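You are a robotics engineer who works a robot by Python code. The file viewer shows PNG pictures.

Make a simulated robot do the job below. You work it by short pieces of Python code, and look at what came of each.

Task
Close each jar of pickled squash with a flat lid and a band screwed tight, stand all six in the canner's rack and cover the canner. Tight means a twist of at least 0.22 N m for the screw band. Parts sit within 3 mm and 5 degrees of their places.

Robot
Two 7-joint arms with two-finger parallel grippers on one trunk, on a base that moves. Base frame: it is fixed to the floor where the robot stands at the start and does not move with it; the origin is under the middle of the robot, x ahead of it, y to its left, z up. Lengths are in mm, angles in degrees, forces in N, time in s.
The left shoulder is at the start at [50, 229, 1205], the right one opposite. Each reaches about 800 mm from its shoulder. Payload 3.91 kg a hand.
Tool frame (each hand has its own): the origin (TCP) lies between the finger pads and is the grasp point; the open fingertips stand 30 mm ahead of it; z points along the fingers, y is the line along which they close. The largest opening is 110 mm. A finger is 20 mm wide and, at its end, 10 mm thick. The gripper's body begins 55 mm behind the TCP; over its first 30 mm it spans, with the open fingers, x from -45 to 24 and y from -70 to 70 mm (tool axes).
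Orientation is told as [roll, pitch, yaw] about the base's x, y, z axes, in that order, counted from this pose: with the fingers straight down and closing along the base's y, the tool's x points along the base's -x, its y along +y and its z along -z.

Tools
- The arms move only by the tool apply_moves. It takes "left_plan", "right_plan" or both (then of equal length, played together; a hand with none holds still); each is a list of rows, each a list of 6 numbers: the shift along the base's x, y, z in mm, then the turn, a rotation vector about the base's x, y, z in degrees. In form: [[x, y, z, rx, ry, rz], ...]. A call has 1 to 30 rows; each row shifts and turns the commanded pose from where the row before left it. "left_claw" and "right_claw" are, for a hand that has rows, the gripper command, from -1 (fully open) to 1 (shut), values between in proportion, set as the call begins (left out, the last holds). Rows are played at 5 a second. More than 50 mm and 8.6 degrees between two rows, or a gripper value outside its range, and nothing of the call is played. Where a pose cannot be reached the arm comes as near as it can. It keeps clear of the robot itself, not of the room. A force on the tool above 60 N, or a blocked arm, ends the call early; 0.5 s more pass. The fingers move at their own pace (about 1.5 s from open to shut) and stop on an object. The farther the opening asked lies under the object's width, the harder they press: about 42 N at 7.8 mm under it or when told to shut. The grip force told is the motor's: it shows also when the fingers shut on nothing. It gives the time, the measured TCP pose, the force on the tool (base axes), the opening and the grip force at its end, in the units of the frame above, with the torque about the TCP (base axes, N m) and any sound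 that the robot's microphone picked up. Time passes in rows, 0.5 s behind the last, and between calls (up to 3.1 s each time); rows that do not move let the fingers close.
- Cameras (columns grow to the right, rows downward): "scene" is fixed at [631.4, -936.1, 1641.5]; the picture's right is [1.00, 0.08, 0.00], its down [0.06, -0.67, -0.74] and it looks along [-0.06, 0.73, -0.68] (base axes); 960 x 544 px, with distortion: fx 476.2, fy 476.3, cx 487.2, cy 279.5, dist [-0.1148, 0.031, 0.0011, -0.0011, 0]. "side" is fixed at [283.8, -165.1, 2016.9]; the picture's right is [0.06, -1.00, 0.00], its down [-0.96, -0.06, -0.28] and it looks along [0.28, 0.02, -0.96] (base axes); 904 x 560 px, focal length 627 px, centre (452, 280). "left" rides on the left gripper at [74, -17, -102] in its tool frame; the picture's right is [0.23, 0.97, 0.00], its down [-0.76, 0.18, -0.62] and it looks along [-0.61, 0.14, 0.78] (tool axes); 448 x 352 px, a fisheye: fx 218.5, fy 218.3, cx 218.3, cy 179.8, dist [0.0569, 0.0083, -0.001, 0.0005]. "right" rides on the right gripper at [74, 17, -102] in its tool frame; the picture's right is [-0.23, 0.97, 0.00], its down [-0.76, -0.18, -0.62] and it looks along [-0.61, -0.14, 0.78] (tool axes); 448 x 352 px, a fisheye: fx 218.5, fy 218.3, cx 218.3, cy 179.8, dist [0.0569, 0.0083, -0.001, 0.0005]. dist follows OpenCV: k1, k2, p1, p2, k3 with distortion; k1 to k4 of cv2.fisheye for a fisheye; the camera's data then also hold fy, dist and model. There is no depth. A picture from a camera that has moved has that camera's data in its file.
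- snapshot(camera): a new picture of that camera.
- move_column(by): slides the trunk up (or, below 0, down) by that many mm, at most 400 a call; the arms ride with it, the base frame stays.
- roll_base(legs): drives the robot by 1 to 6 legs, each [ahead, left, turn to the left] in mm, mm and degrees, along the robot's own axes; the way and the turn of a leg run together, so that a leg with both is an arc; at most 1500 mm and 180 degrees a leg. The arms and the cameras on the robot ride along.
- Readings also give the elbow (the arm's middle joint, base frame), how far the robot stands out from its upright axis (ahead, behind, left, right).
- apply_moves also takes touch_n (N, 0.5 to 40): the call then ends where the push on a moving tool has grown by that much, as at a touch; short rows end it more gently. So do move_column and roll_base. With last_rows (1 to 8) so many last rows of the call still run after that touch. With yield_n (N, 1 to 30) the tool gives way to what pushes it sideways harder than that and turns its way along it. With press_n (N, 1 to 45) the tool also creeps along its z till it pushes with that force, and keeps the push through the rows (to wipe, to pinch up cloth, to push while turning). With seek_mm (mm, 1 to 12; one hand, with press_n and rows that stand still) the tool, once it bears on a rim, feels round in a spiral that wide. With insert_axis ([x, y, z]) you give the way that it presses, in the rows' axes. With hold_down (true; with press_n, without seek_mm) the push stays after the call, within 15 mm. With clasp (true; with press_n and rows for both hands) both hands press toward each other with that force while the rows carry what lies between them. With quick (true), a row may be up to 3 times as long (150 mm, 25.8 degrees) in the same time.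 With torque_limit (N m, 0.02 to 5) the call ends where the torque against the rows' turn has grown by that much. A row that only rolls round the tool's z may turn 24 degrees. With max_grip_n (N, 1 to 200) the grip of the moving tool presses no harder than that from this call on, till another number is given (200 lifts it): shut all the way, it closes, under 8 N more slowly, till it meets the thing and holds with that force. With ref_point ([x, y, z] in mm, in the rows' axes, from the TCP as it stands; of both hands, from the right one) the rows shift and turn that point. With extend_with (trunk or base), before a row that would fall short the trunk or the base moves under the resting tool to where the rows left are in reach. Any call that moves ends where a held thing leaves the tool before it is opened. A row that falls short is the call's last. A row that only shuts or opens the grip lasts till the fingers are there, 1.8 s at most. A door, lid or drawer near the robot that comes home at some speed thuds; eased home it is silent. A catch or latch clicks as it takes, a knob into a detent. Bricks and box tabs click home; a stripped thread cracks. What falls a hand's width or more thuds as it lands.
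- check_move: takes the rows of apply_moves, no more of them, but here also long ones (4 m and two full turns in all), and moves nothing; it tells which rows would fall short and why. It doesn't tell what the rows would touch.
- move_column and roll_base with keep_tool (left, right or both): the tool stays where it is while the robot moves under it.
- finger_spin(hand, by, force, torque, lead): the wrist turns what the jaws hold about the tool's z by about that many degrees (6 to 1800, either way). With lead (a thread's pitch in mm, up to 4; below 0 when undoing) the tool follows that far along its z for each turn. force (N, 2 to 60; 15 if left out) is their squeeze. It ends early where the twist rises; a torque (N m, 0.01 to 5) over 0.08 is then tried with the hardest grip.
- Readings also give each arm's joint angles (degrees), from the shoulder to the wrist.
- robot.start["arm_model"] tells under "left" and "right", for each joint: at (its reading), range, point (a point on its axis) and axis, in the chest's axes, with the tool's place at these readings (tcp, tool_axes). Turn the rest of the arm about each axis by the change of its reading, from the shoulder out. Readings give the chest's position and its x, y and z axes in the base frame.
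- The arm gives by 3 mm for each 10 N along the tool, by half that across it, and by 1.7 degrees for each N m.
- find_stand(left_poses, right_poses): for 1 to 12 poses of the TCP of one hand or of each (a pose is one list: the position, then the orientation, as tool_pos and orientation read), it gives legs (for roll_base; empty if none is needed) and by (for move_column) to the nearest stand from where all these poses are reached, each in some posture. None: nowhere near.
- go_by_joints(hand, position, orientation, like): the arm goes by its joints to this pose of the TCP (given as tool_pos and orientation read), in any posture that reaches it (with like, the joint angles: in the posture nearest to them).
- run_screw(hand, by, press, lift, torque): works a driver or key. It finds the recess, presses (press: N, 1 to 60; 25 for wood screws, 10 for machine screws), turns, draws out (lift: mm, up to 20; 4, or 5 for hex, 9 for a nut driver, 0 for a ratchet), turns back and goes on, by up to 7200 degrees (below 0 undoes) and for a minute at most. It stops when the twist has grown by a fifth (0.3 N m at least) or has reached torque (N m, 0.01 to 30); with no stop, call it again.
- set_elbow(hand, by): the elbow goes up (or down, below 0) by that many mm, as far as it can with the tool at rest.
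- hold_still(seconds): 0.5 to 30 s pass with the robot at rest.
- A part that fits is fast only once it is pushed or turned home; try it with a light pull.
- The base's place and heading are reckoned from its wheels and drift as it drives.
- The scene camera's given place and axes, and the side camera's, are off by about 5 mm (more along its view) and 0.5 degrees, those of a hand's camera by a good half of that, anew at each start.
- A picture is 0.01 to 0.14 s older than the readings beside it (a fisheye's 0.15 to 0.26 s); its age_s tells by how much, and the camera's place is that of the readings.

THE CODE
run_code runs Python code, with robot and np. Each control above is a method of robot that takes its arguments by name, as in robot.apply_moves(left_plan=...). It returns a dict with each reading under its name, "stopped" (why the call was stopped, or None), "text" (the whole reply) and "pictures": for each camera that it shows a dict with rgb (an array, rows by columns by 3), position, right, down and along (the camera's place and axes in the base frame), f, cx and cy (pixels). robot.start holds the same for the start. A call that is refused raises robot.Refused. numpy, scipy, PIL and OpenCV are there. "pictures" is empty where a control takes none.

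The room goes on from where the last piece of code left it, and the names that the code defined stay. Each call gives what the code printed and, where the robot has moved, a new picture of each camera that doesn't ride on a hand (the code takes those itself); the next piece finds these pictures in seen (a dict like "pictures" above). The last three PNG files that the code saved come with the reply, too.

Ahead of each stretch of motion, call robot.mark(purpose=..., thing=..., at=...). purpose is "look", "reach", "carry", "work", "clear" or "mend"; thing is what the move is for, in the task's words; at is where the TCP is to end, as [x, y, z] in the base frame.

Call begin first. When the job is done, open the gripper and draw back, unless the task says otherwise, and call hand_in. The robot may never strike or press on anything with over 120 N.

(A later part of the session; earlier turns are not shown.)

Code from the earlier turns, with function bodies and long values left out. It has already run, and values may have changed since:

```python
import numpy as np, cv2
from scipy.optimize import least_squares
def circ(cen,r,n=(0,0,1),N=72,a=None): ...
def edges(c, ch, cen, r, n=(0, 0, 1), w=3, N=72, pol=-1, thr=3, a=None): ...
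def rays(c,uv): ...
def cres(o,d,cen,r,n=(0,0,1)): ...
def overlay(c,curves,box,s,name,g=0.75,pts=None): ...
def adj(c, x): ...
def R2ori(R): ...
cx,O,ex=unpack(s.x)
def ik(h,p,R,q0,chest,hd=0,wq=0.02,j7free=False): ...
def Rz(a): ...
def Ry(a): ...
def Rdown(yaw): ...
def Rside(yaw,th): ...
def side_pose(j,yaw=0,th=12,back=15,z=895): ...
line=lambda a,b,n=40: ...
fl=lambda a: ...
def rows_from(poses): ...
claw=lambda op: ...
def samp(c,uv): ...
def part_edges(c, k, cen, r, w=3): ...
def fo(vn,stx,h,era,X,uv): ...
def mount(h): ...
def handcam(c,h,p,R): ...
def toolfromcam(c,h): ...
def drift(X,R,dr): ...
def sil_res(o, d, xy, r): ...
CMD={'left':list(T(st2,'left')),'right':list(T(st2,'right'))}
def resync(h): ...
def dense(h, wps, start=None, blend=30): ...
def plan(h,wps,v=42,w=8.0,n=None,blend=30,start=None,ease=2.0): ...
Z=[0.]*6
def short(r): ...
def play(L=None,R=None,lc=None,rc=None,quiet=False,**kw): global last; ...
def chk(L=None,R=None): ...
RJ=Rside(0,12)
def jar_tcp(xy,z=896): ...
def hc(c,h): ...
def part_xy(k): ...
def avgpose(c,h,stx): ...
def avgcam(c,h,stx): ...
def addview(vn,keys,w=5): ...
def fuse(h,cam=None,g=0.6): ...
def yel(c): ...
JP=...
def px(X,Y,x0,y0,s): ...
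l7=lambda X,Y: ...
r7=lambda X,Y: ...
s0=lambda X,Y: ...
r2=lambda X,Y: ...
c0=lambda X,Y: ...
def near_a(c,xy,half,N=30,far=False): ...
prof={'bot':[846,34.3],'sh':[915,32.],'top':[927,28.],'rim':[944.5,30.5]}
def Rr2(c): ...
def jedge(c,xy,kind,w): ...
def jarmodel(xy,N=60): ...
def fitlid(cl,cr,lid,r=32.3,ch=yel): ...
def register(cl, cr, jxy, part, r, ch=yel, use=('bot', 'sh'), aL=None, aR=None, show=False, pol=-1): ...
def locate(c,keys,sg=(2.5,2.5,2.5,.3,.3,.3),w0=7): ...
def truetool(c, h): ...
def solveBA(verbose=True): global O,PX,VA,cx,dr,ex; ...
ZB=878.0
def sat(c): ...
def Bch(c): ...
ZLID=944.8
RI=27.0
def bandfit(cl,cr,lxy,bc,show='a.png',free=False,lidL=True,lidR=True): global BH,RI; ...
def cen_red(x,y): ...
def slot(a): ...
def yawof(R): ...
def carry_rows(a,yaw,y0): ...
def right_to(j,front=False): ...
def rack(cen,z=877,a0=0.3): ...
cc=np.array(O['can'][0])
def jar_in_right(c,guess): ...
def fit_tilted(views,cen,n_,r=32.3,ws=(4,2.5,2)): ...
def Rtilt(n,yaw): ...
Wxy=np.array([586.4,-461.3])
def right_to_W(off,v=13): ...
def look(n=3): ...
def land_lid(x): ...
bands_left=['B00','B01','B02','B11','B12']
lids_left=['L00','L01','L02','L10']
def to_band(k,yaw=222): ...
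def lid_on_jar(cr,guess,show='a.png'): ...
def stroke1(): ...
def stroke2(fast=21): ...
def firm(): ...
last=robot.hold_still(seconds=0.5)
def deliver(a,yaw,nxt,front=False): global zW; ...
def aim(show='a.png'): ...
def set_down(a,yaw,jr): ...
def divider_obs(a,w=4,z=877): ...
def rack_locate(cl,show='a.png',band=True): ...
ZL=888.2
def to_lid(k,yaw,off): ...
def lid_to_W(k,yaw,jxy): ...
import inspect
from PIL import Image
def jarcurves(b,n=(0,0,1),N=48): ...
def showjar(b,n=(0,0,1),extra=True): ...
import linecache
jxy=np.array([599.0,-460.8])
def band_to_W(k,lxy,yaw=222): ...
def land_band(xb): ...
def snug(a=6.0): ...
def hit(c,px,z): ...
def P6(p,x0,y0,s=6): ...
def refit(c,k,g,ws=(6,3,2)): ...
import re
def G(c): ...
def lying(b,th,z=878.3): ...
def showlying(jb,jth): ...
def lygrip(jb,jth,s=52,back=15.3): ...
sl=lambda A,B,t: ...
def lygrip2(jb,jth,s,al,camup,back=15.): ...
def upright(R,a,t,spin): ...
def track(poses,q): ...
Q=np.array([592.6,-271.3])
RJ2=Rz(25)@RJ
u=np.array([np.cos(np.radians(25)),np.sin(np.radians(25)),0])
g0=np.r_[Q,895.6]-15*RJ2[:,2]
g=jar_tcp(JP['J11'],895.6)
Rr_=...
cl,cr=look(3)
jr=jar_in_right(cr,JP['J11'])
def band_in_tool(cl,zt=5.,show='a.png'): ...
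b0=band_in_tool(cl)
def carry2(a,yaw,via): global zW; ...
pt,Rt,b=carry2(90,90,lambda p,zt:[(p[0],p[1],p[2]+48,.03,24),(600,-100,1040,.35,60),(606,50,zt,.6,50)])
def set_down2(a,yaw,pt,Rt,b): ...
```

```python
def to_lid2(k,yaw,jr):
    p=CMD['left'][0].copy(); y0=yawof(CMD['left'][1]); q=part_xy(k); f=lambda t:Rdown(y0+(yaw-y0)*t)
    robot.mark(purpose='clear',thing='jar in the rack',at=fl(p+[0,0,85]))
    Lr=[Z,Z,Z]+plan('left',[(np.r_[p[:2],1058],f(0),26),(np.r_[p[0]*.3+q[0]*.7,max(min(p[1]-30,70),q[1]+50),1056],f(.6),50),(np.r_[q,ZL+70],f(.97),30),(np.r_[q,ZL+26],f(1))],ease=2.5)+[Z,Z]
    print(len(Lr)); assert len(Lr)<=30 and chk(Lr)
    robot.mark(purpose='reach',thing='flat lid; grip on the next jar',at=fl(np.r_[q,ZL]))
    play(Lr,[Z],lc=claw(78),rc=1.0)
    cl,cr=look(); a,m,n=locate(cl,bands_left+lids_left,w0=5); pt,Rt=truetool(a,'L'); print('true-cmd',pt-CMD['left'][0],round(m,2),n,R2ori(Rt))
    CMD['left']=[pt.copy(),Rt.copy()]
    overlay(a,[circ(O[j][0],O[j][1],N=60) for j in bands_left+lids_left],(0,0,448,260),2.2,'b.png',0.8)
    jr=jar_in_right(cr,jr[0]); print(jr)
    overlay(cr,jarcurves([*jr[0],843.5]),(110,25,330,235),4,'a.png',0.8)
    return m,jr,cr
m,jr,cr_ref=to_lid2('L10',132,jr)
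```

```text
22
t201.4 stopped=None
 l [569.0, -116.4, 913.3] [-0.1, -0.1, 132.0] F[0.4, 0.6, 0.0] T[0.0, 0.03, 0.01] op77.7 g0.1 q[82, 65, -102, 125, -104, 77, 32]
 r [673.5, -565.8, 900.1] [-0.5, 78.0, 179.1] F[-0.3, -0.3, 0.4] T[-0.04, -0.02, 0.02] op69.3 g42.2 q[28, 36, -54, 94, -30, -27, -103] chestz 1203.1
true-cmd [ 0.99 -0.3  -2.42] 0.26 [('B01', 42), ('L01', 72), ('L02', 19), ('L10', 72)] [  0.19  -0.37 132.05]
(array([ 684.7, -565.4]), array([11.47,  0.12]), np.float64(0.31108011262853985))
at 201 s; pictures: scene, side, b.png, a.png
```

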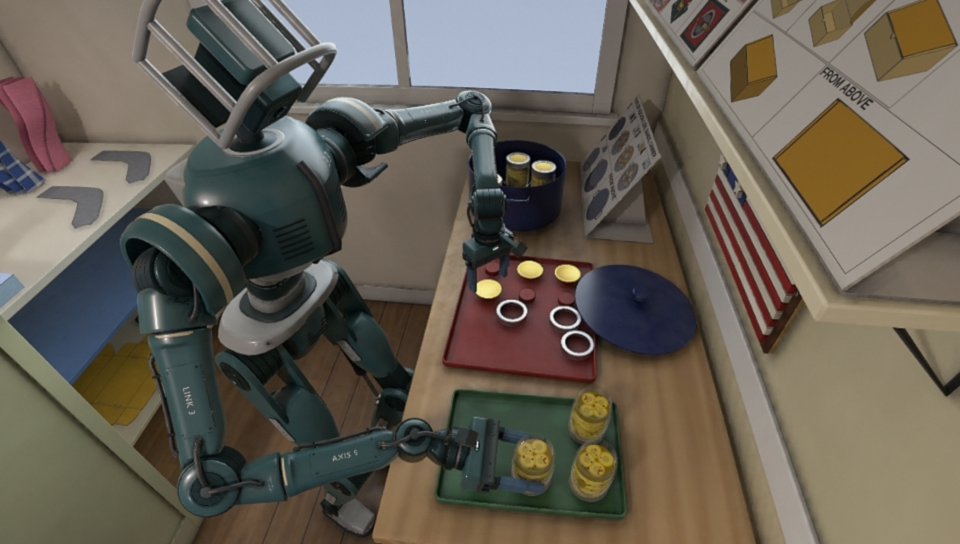

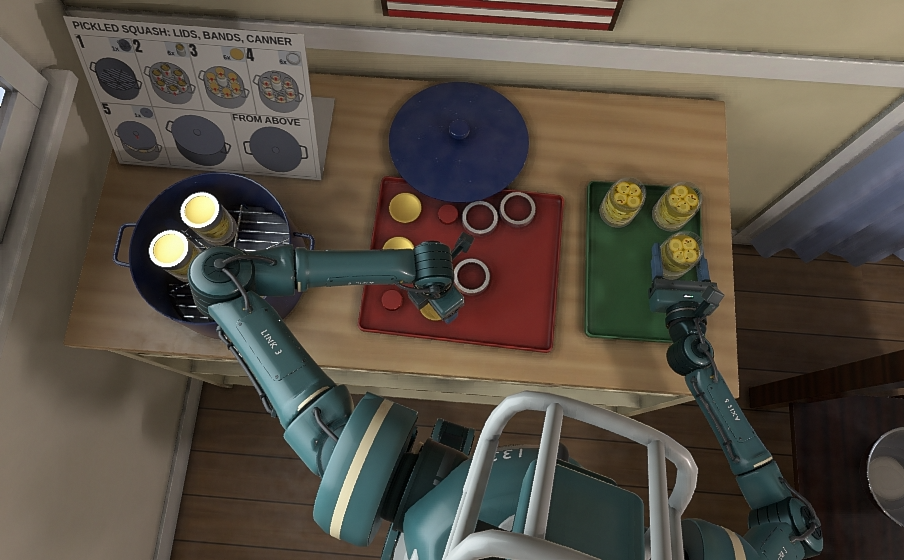

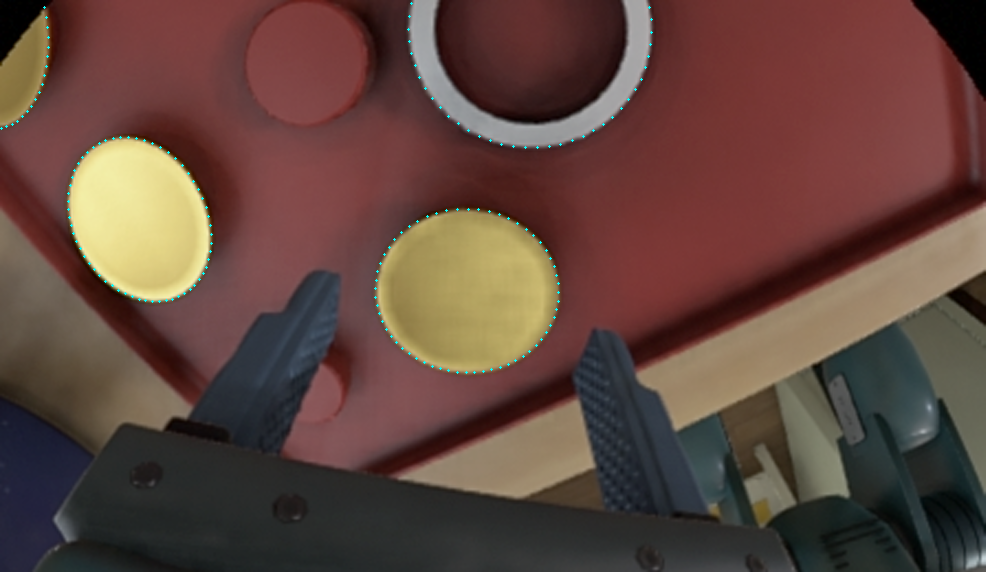

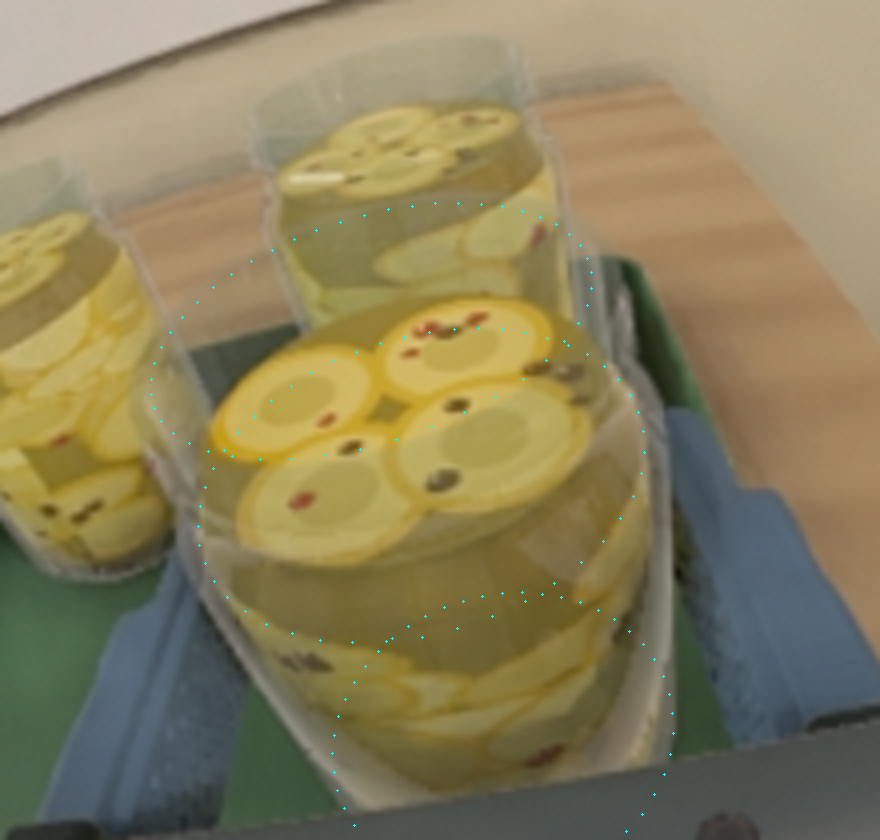

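```python
def right_carry(off,via=None):
    pr,Rr=truetool(look(1)[1],'R'); CMD['right']=[pr.copy(),RJ.copy()]; g=np.r_[Wxy-off,pr[2]]
    w=[(pr+[0,0,12],RJ,7)]+([(np.r_[v,pr[2]+12],RJ,40) for v in via] if via else [])+[(g+[0,0,12],RJ,7),(g+[0,0,0.3],RJ)]
    Rr_=plan('right',w,v=14,ease=4)+[Z,Z]; print(len(Rr_)); assert len(Rr_)<=30 and chk(None,Rr_)
    robot.mark(purpose='carry',thing='next jar to the work place',at=fl(g))
    play(None,Rr_)
    cl,cr=look(); jr=jar_in_right(cr,truetool(cr,'R')[0][:2]+off); print(jr,truetool(cr,'R')[0])
    i1=overlay(cr_ref,[],(110,25,330,235),3.5,None,0.8); i2=overlay(cr,jarcurves([*jr[0],843.5]),(110,25,330,235),3.5,None,0.8); Image.fromarray(np.hstack([i1,i2])).save('a.png')
    return jr
jr=right_carry(jr[1])
```

```text
17
t204.9 stopped=None
 l [569.5, -116.7, 913.3] [-0.1, -0.1, 132.0] F[0.3, 0.4, 0.8] T[-0.05, -0.01, -0.03] op77.7 g0.1 q[82, 65, -102, 125, -104, 76, 32]
 r [574.3, -462.3, 899.4] [-0.5, 77.8, 179.3] F[0.4, 0.9, -4.5] T[-0.03, 0.05, 0.03] op69.3 g42.1 q[15, 34, -59, 114, -41, -46, -104] chestz 1203.1
(array([ 585.67, -461.39]), array([11.65,  0.16]), np.float64(0.49339076871490306)) [ 574.01 -461.55  899.28]
at 205 s; pictures: scene, side, a.png
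```

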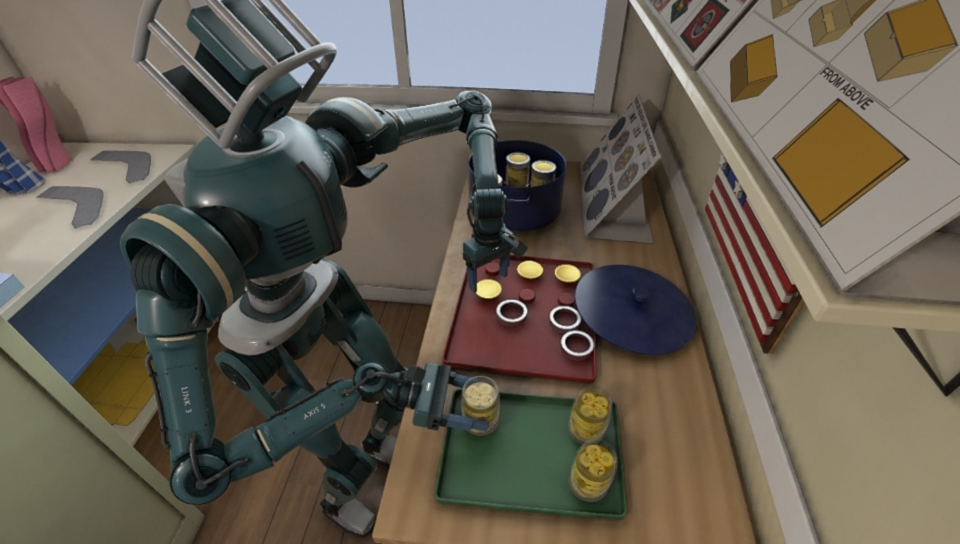

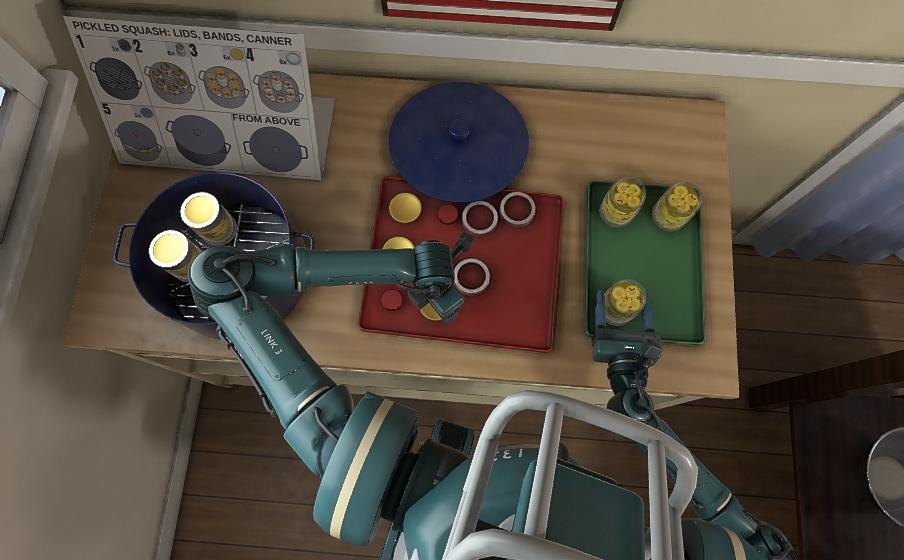

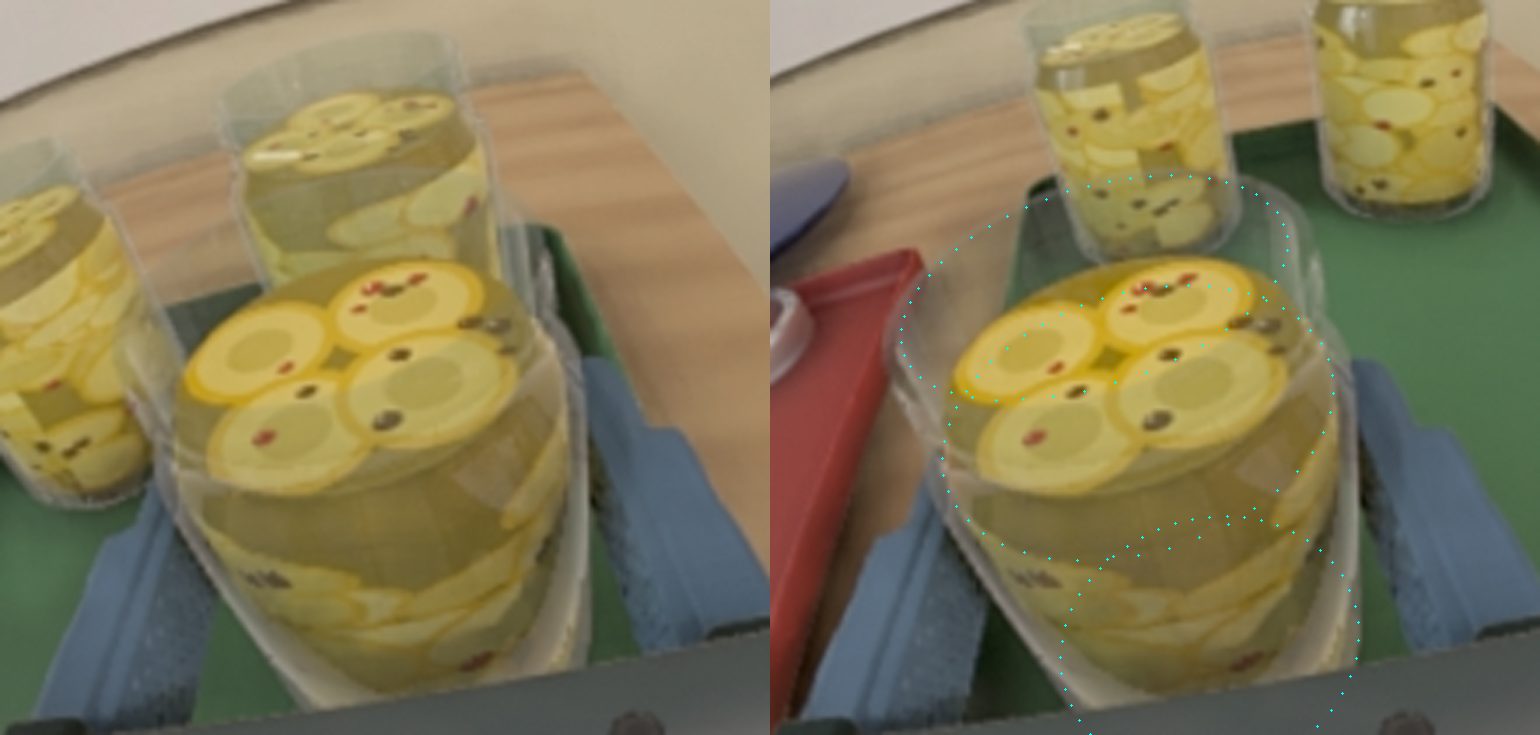

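```python
def lid_to_W2(k,yaw,jxy,dzr=-1.6):
    q=part_xy(k)
    robot.mark(purpose='reach',thing='flat lid',at=fl(np.r_[q,ZL]))
    play(plan('left',[(np.r_[q,ZL],Rdown(yaw))],v=14)+[Z],[[0,0,dzr/2,0,0,0]]*2,quiet=True)
    play([Z,Z,Z],lc=1.0,max_grip_n=10); assert 58<last['left_opening']<66
    lids_left.remove(k); p=CMD['left'][0].copy(); u=(q-jxy)/np.linalg.norm(q-jxy); f=lambda t:Rdown(yaw+(180-yaw)*t)
    Lr=plan('left',[(p+[0,0,45],f(.05),25),(np.r_[jxy+u*150,1005],f(.7),70),(np.r_[jxy+u*10,1003],f(1),16),(np.r_[jxy,984],f(1))],v=42,ease=2.5)+[Z,Z]
    assert chk(Lr)
    robot.mark(purpose='carry',thing='flat lid onto the jar',at=fl(np.r_[jxy,973]))
    play(Lr); cl,cr=look(); x=register(cl,cr,jxy,[*jxy,957],32.3,use=('bot',),show='a.png')
    pt,Rt=truetool(adj(cl,x[7:13]),'L'); print('lid in tool',(Rt.T@(x[2:5]-pt)).round(1),pt); CMD['left'][0]=pt.copy()
    return x,cl,cr
x,cl,cr=lid_to_W2('L10',132,jr[0])
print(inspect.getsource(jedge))
```

```text
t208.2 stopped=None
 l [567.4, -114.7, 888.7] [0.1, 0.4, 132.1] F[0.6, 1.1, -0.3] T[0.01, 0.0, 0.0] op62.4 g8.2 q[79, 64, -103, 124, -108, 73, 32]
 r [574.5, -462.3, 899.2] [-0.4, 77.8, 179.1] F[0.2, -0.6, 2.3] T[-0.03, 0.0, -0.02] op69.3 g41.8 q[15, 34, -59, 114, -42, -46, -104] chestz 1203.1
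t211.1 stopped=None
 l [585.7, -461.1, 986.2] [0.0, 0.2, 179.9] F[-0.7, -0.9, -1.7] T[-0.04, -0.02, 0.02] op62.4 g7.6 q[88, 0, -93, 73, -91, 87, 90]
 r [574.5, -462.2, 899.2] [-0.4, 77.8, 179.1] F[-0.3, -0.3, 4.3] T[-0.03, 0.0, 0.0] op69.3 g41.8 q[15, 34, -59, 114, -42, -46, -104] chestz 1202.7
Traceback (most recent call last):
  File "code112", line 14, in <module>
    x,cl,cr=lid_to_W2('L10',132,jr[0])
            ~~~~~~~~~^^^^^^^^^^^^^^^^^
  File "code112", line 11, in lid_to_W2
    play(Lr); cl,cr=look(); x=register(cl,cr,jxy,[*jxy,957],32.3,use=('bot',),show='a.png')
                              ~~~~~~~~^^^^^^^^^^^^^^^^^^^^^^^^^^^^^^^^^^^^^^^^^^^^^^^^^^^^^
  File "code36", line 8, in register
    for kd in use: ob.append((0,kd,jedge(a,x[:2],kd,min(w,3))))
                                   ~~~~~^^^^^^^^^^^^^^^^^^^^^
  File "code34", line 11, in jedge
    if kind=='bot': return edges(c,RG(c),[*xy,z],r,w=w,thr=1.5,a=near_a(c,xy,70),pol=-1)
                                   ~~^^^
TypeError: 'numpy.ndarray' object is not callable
at 211 s; pictures: scene, side
```

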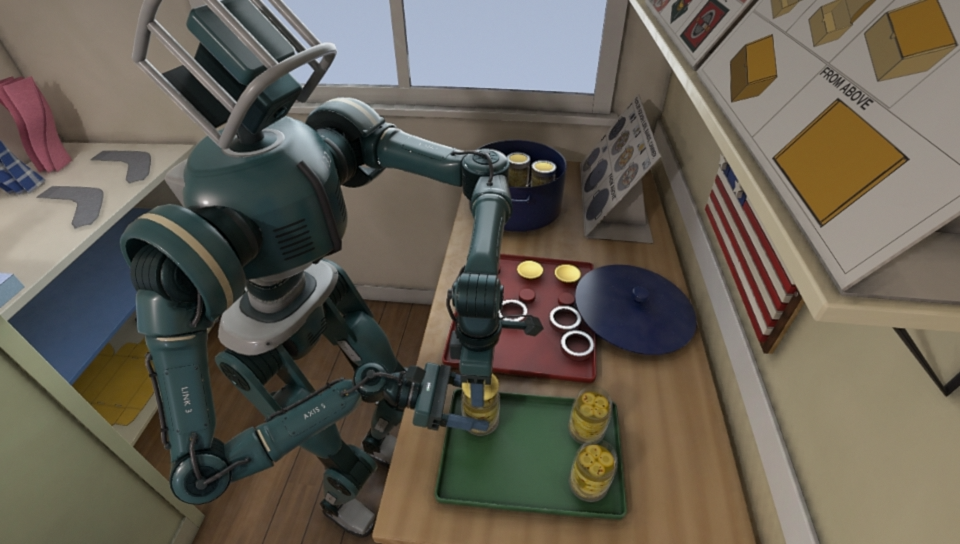

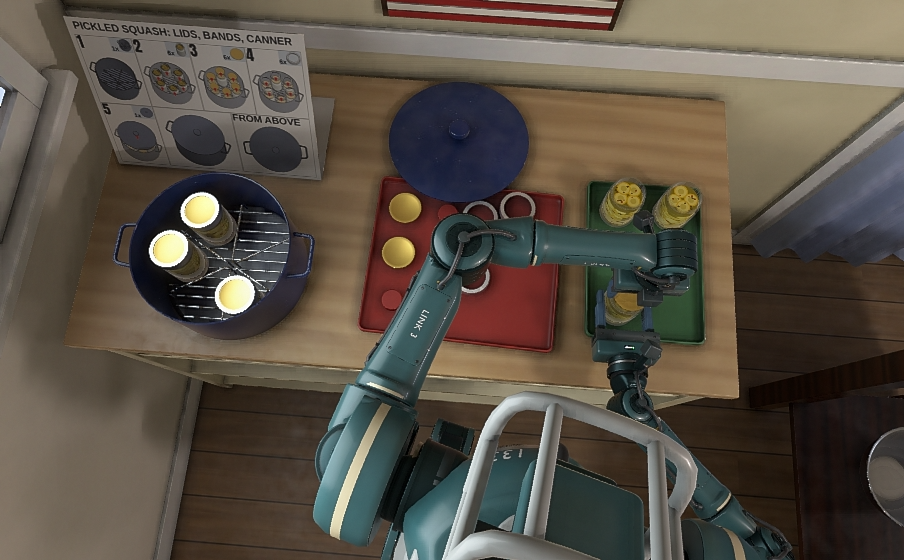

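```python
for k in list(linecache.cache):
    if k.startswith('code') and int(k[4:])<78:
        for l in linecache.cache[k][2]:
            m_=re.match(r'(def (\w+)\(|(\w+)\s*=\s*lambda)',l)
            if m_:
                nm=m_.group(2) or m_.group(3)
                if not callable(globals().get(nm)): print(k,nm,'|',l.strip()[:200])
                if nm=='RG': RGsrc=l
exec(RGsrc)
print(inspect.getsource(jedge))
jxy=jr[0]
cl,cr=look(); x=register(cl,cr,jxy,[*jxy,958],32.3,use=('bot',),show='a.png')
pt,Rt=truetool(adj(cl,x[7:13]),'L'); print('lid in tool',(Rt.T@(x[2:5]-pt)).round(1),pt); CMD['left'][0]=pt.copy()
```

```text
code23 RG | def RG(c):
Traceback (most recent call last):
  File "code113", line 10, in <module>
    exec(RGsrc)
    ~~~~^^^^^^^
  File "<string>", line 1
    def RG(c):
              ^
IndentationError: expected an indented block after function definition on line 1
at 211 s; pictures: none, as the robot has not moved
```

```python
import ast
src=''.join(linecache.cache['code23'][2])
for nd in ast.parse(src).body:
    if isinstance(nd,ast.FunctionDef) and nd.name=='RG': s_=ast.get_source_segment(src,nd); print(s_); exec(s_)
jxy=jr[0]
cl,cr=look(); x=register(cl,cr,jxy,[*jxy,958],32.3,use=('bot',),show='a.png')
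pt,Rt=truetool(adj(cl,x[7:13]),'L'); print('lid in tool',(Rt.T@(x[2:5]-pt)).round(1),pt); CMD['left'][0]=pt.copy()
```

```text
jar [ 586.3 -461.2] part [ 586.2 -460.4  958.7] tilt [-0.1  0.3] off [-0.09  0.72] res 0.39 [28, 22, 100, 86]
lid in tool [ 0.2 -0.  27.6] [ 585.92 -460.44  986.27]
at 211 s; pictures: a.png
```

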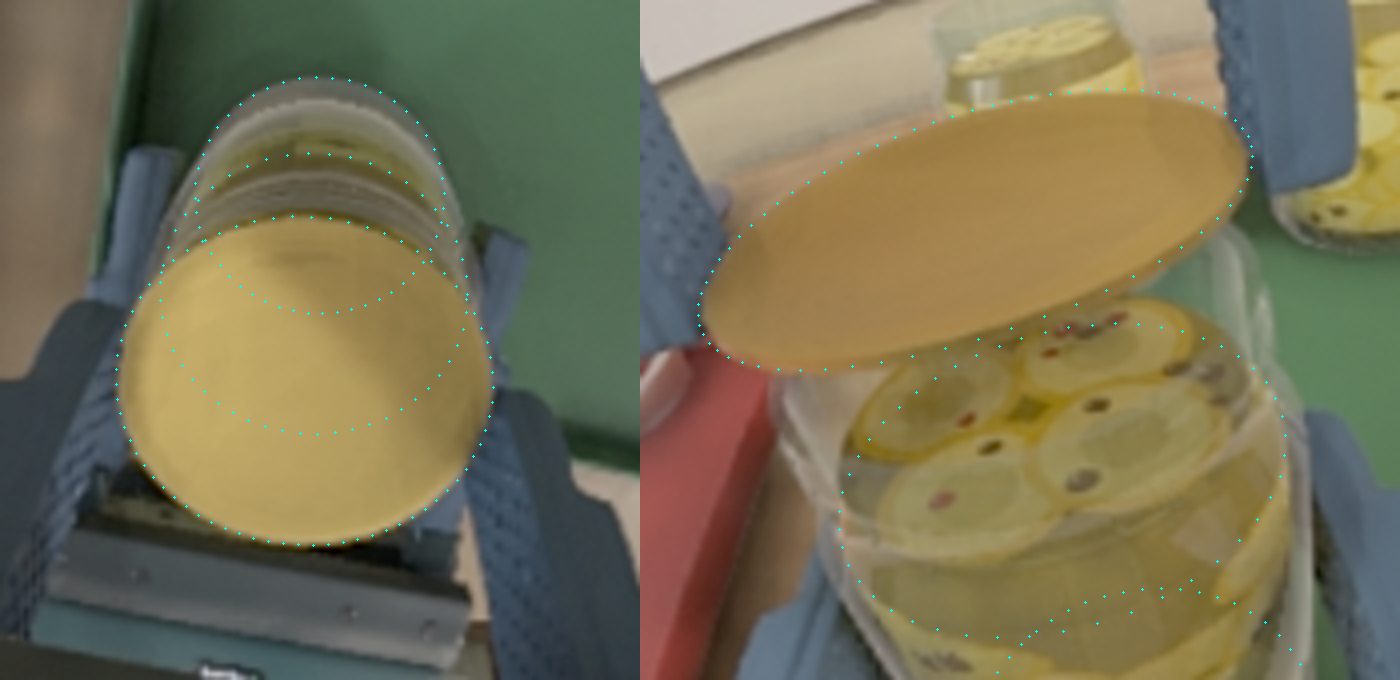

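```python
def land_lid2(x,lit):
    d=x[:2]-x[2:4]; zt=max(ZLID,943.9+30-lit); h=x[4]-zt
    play([fl([d[0]*.6,d[1]*.6,-h*.3,0,0,0]),fl([d[0]*.4,d[1]*.4,-h*.3,0,0,0]),[0,0,float(-h*.25),0,0,0],[0,0,float(-h*.15),0,0,0],Z,Z])
    cl,cr=look(); y=register(cl,cr,x[:2],[*x[:2],zt],32.3,use=('bot',),show='a.png')
    pt,Rt=truetool(adj(cl,y[7:13]),'L'); CMD['left'][0]=pt.copy()
    return y
x=land_lid2(x,27.6)
```

```text
t212.4 stopped=None
 l [585.9, -460.9, 973.8] [0.0, 0.3, 179.8] F[-0.6, 0.1, 2.9] T[0.07, -0.01, 0.02] op62.4 g8.0 q[87, 0, -94, 72, -92, 86, 90]
 r [574.5, -462.2, 899.1] [-0.3, 78.0, 179.2] F[0.4, -0.7, 3.9] T[0.01, 0.07, -0.04] op69.3 g42.1 q[15, 34, -59, 114, -42, -46, -104] chestz 1202.9
jar [ 586.2 -460.9] part [ 585.6 -461.6  947. ] tilt [0.1 0.2] off [-0.58 -0.72] res 0.28 [30, 20, 100, 77]
at 212 s; pictures: scene, side, a.png
```

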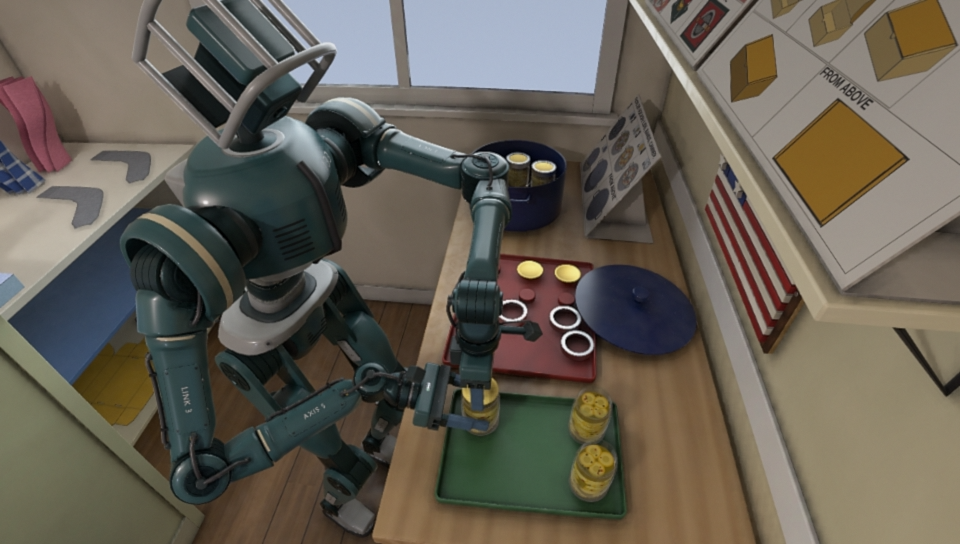

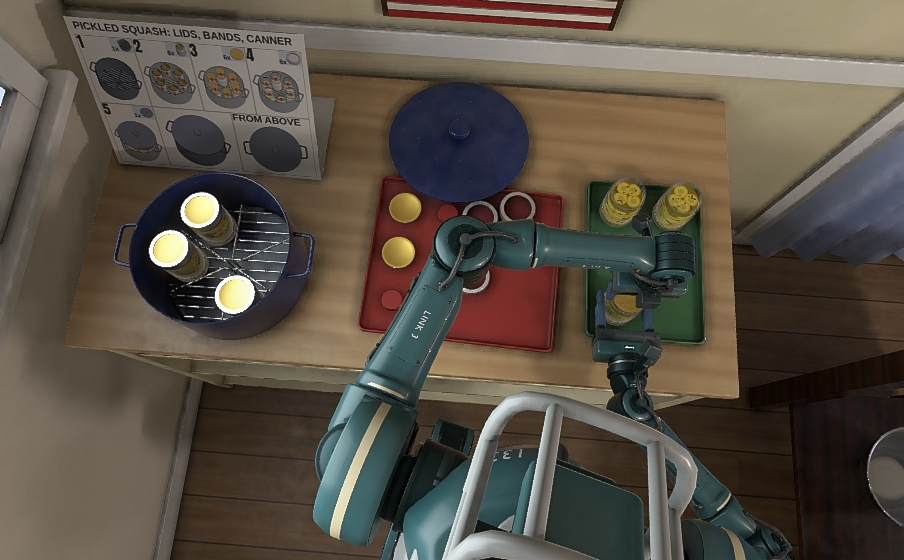

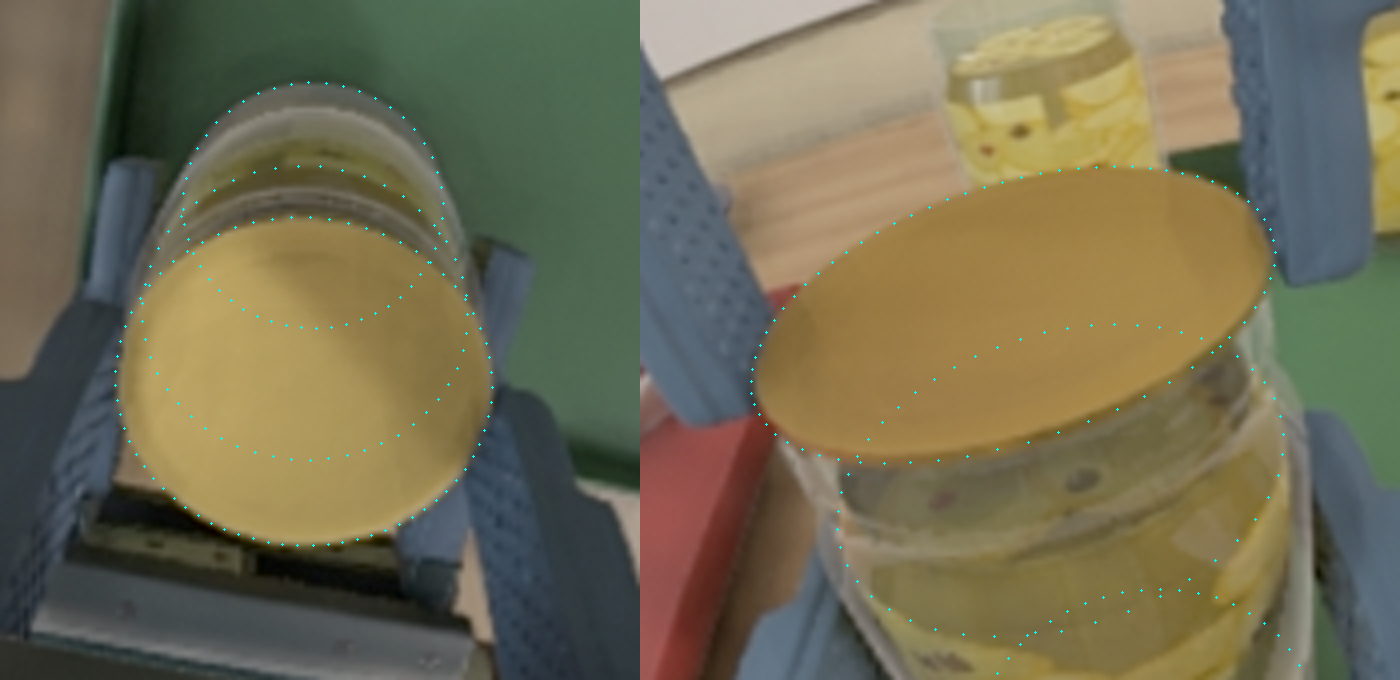

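```python
def to_band(k,yaw=222,op=82):
    p=CMD['left'][0].copy(); q=part_xy(k); u=(p[:2]-q)/np.linalg.norm(p[:2]-q)
    robot.mark(purpose='clear',thing='flat lid',at=fl(p+[0,0,30]))
    Lr=[Z,Z,Z]+plan('left',[(p+[0,0,34],Rdown(180),14),(np.r_[q+u*60,1000],Rdown(180+(yaw-180)*.65),45),(np.r_[q,ZB+60],Rdown(yaw-2),25),(np.r_[q,ZB+30],Rdown(yaw))],ease=2.5)+[Z,Z]
    assert chk(Lr)
    robot.mark(purpose='reach',thing='band',at=fl(np.r_[q,ZB]))
    play(Lr,lc=claw(op))
    cl,cr=look(); a,m,n=locate(cl,bands_left+lids_left,w0=5); pt,Rt=truetool(a,'L'); print('true-cmd',pt-CMD['left'][0],round(m,2),n)
    CMD['left']=[pt.copy(),Rt.copy()]
    overlay(a,[circ(O[j][0],O[j][1],N=60) for j in bands_left+lids_left],(0,0,448,260),2.6,'b.png',0.8)
    return m,a,cr
m,cam_b,cr=to_band('B01')
lxy,cen,n_=lid_on_jar(cr,x[:2]); print(x[:2],cen)
```

```text
t216.2 stopped=None
 l [629.2, -181.6, 905.7] [-0.1, 0.2, -138.2] F[1.2, -0.1, -0.3] T[-0.03, 0.02, 0.01] op82.2 g0.0 q[81, 50, -99, 108, -101, 77, 120]
 r [574.4, -462.2, 899.2] [-0.4, 78.0, 179.2] F[0.2, -0.1, 2.7] T[0.0, 0.03, -0.02] op69.3 g41.3 q[15, 34, -59, 114, -42, -46, -104] chestz 1204.3
true-cmd [ 0.5  -0.32 -2.36] 0.09 [('B01', 37), ('B02', 28), ('B12', 34)]
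jar [ 586.8 -461.4] lid off [-0.01 -0.56] z 945.0 tilt [0.2 0.2]
[ 586.15 -460.88] [ 586.79 -461.96  945.03]
at 216 s; pictures: scene, side, b.png, a.png
```

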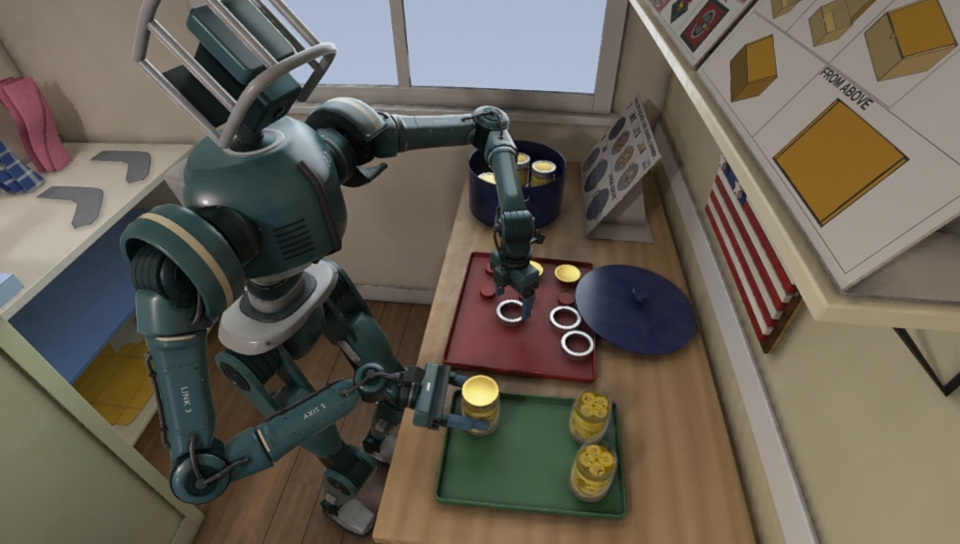

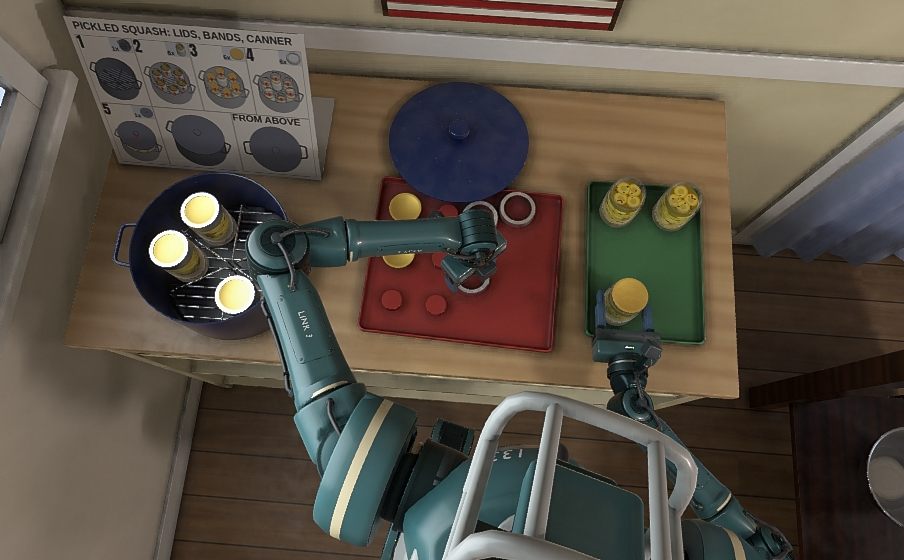

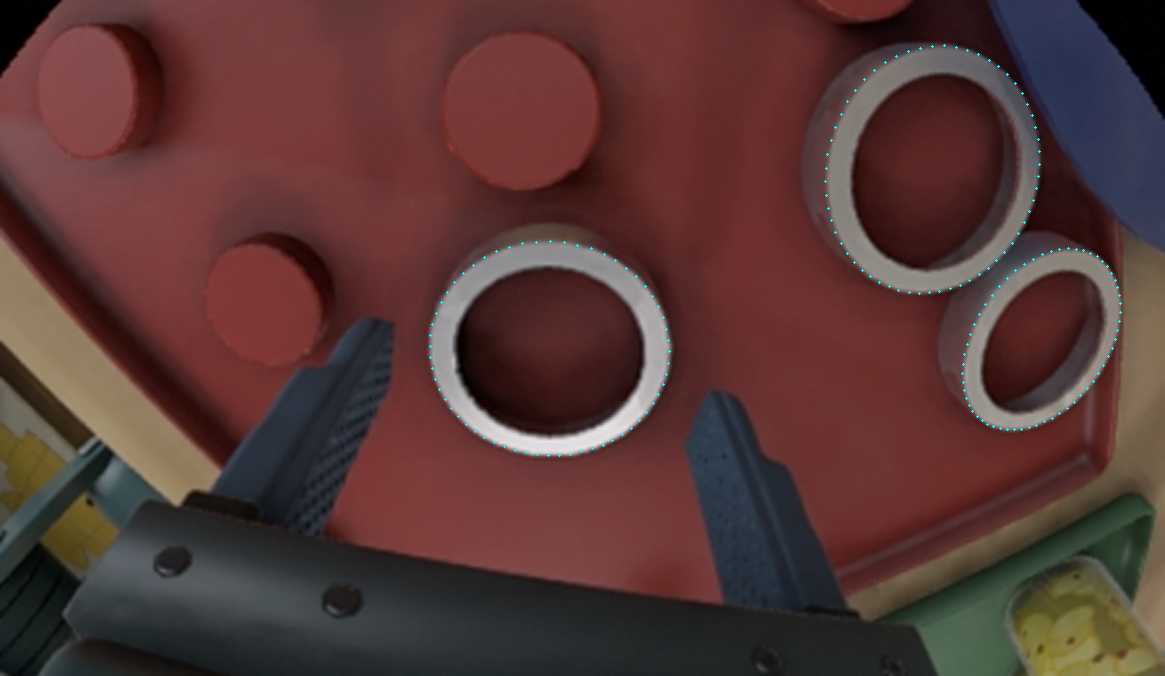

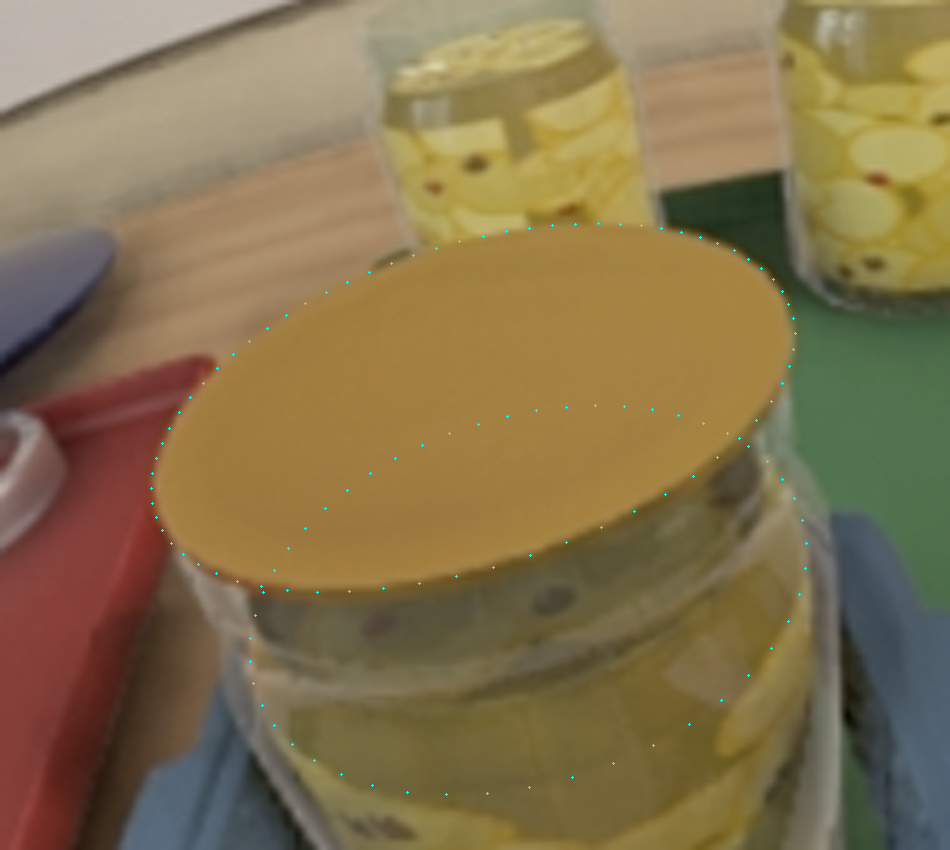

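```python
lxy=np.array([586.2,-461.4])
xb,pt,Rt=band_to_W('B01',lxy)
```

```text
t218.6 stopped=None
 l [627.9, -180.2, 877.7] [0.3, -0.1, -138.2] F[0.4, 0.5, -0.4] T[-0.01, 0.02, -0.01] op70.3 g41.8 q[78, 49, -100, 106, -104, 74, 120]
 r [574.4, -462.2, 899.2] [-0.4, 77.9, 179.1] F[-0.8, 0.4, 3.2] T[-0.04, 0.03, 0.02] op69.3 g42.2 q[15, 34, -59, 114, -42, -46, -104] chestz 1204.3
t221.5 stopped=None
 l [584.2, -460.6, 985.0] [0.3, 0.0, -105.2] F[-0.3, 0.8, 0.0] T[-0.03, 0.02, 0.05] op70.3 g41.6 q[88, 0, -92, 73, -92, 87, 165]
 r [574.4, -462.2, 899.2] [-0.4, 77.9, 179.1] F[-0.1, -0.3, 2.7] T[0.02, -0.01, 0.03] op69.3 g41.8 q[15, 34, -59, 115, -41, -46, -105] chestz 1201.0
lid [ 585.4 -461.4] band [ 584.7 -460.8  967.5] tilt [ 0. -0.] off [-0.7   0.54] h,ri [15.7 27.8] res 0.22 [('top', 50), ('in', 60), ('lid', 36), ('low', 30), ('top', 14), ('lid', 23), ('sh', 17)]
 band in tool [ 0.5 -0.  18.7] tool [ 584.5 -461.3  986.1]
at 222 s; pictures: scene, side, c.png
```

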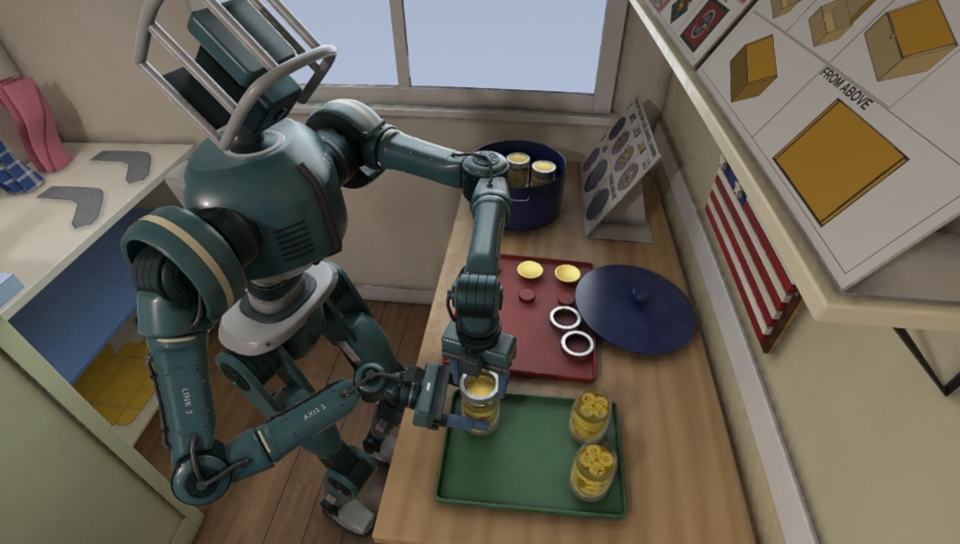

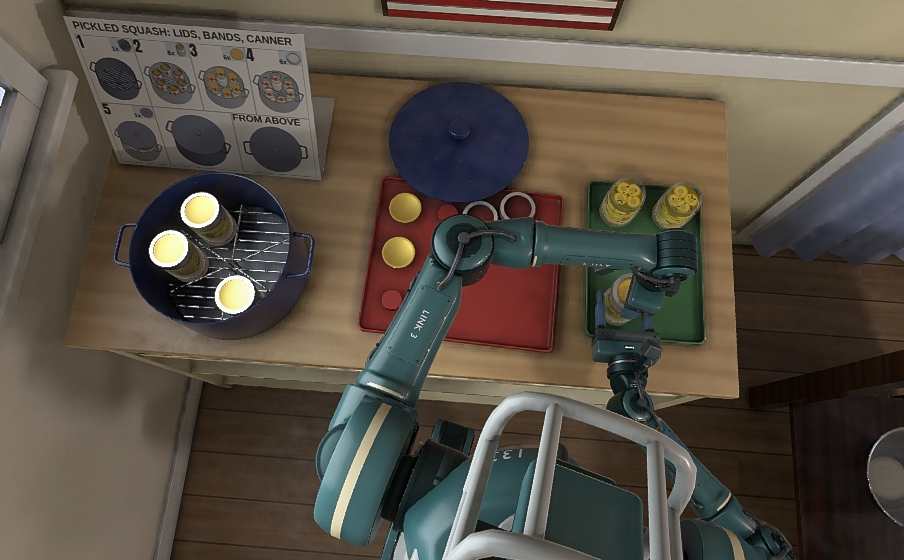

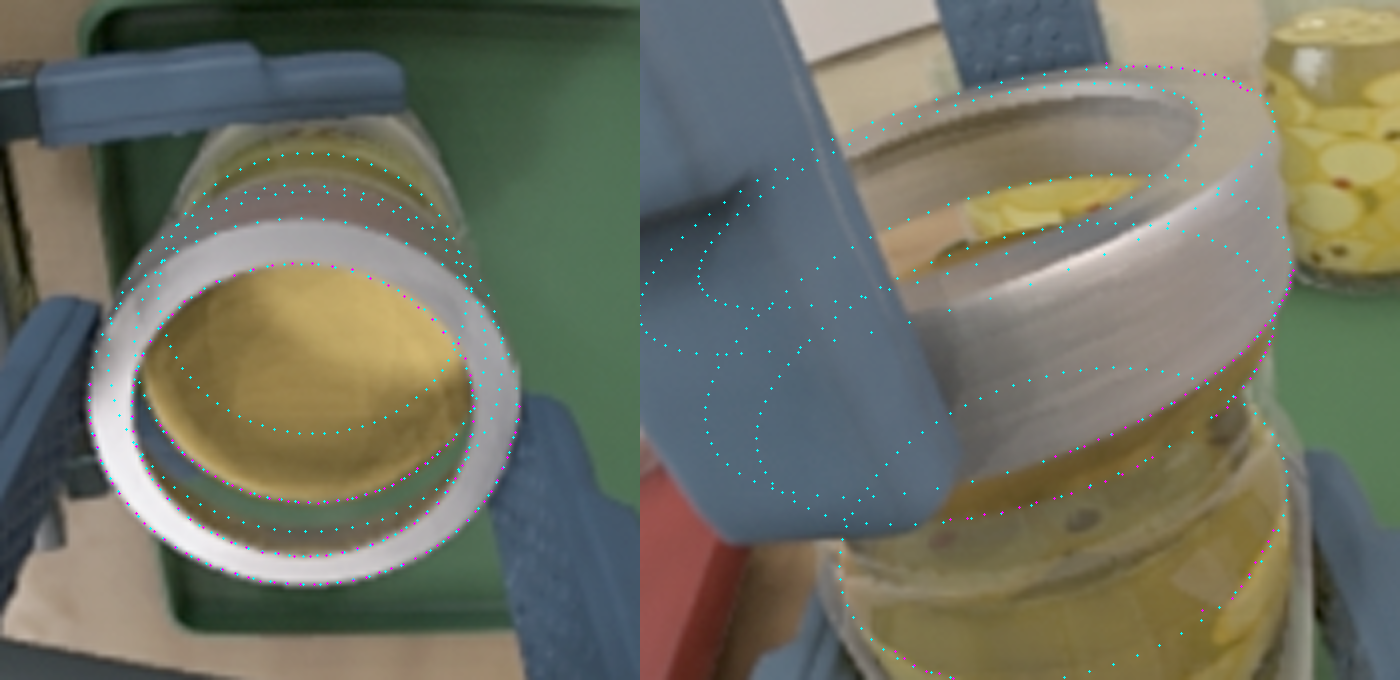

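```python
xb_=xb.copy(); xb_[:2]+=[0.4,0.3]
xb2,pt,Rt=land_band(xb_)
```

```text
t223.3 stopped=None
 l [587.0, -461.2, 970.3] [0.4, -0.1, -105.2] F[-0.5, 0.3, 4.2] T[0.03, 0.0, 0.0] op70.3 g41.6 q[87, 0, -93, 72, -93, 86, 165]
 r [574.4, -462.1, 899.1] [-0.4, 78.0, 179.1] F[0.6, -1.3, 3.5] T[0.01, -0.02, -0.01] op69.3 g41.5 q[15, 34, -59, 114, -41, -46, -104] chestz 1201.1
lid [ 586.7 -460.7] band [ 586.1 -461.3  951.9] tilt [0.3 0.1] off [-0.59 -0.63] h,ri [15.7 27.8] res 0.23 [('top', 50), ('in', 60), ('low', 28), ('top', 12), ('sh', 22)]
 band in tool [ 0.7  0.1 18.5] tool [ 585.7 -461.9  970.4]
at 223 s; pictures: scene, side, c.png
```

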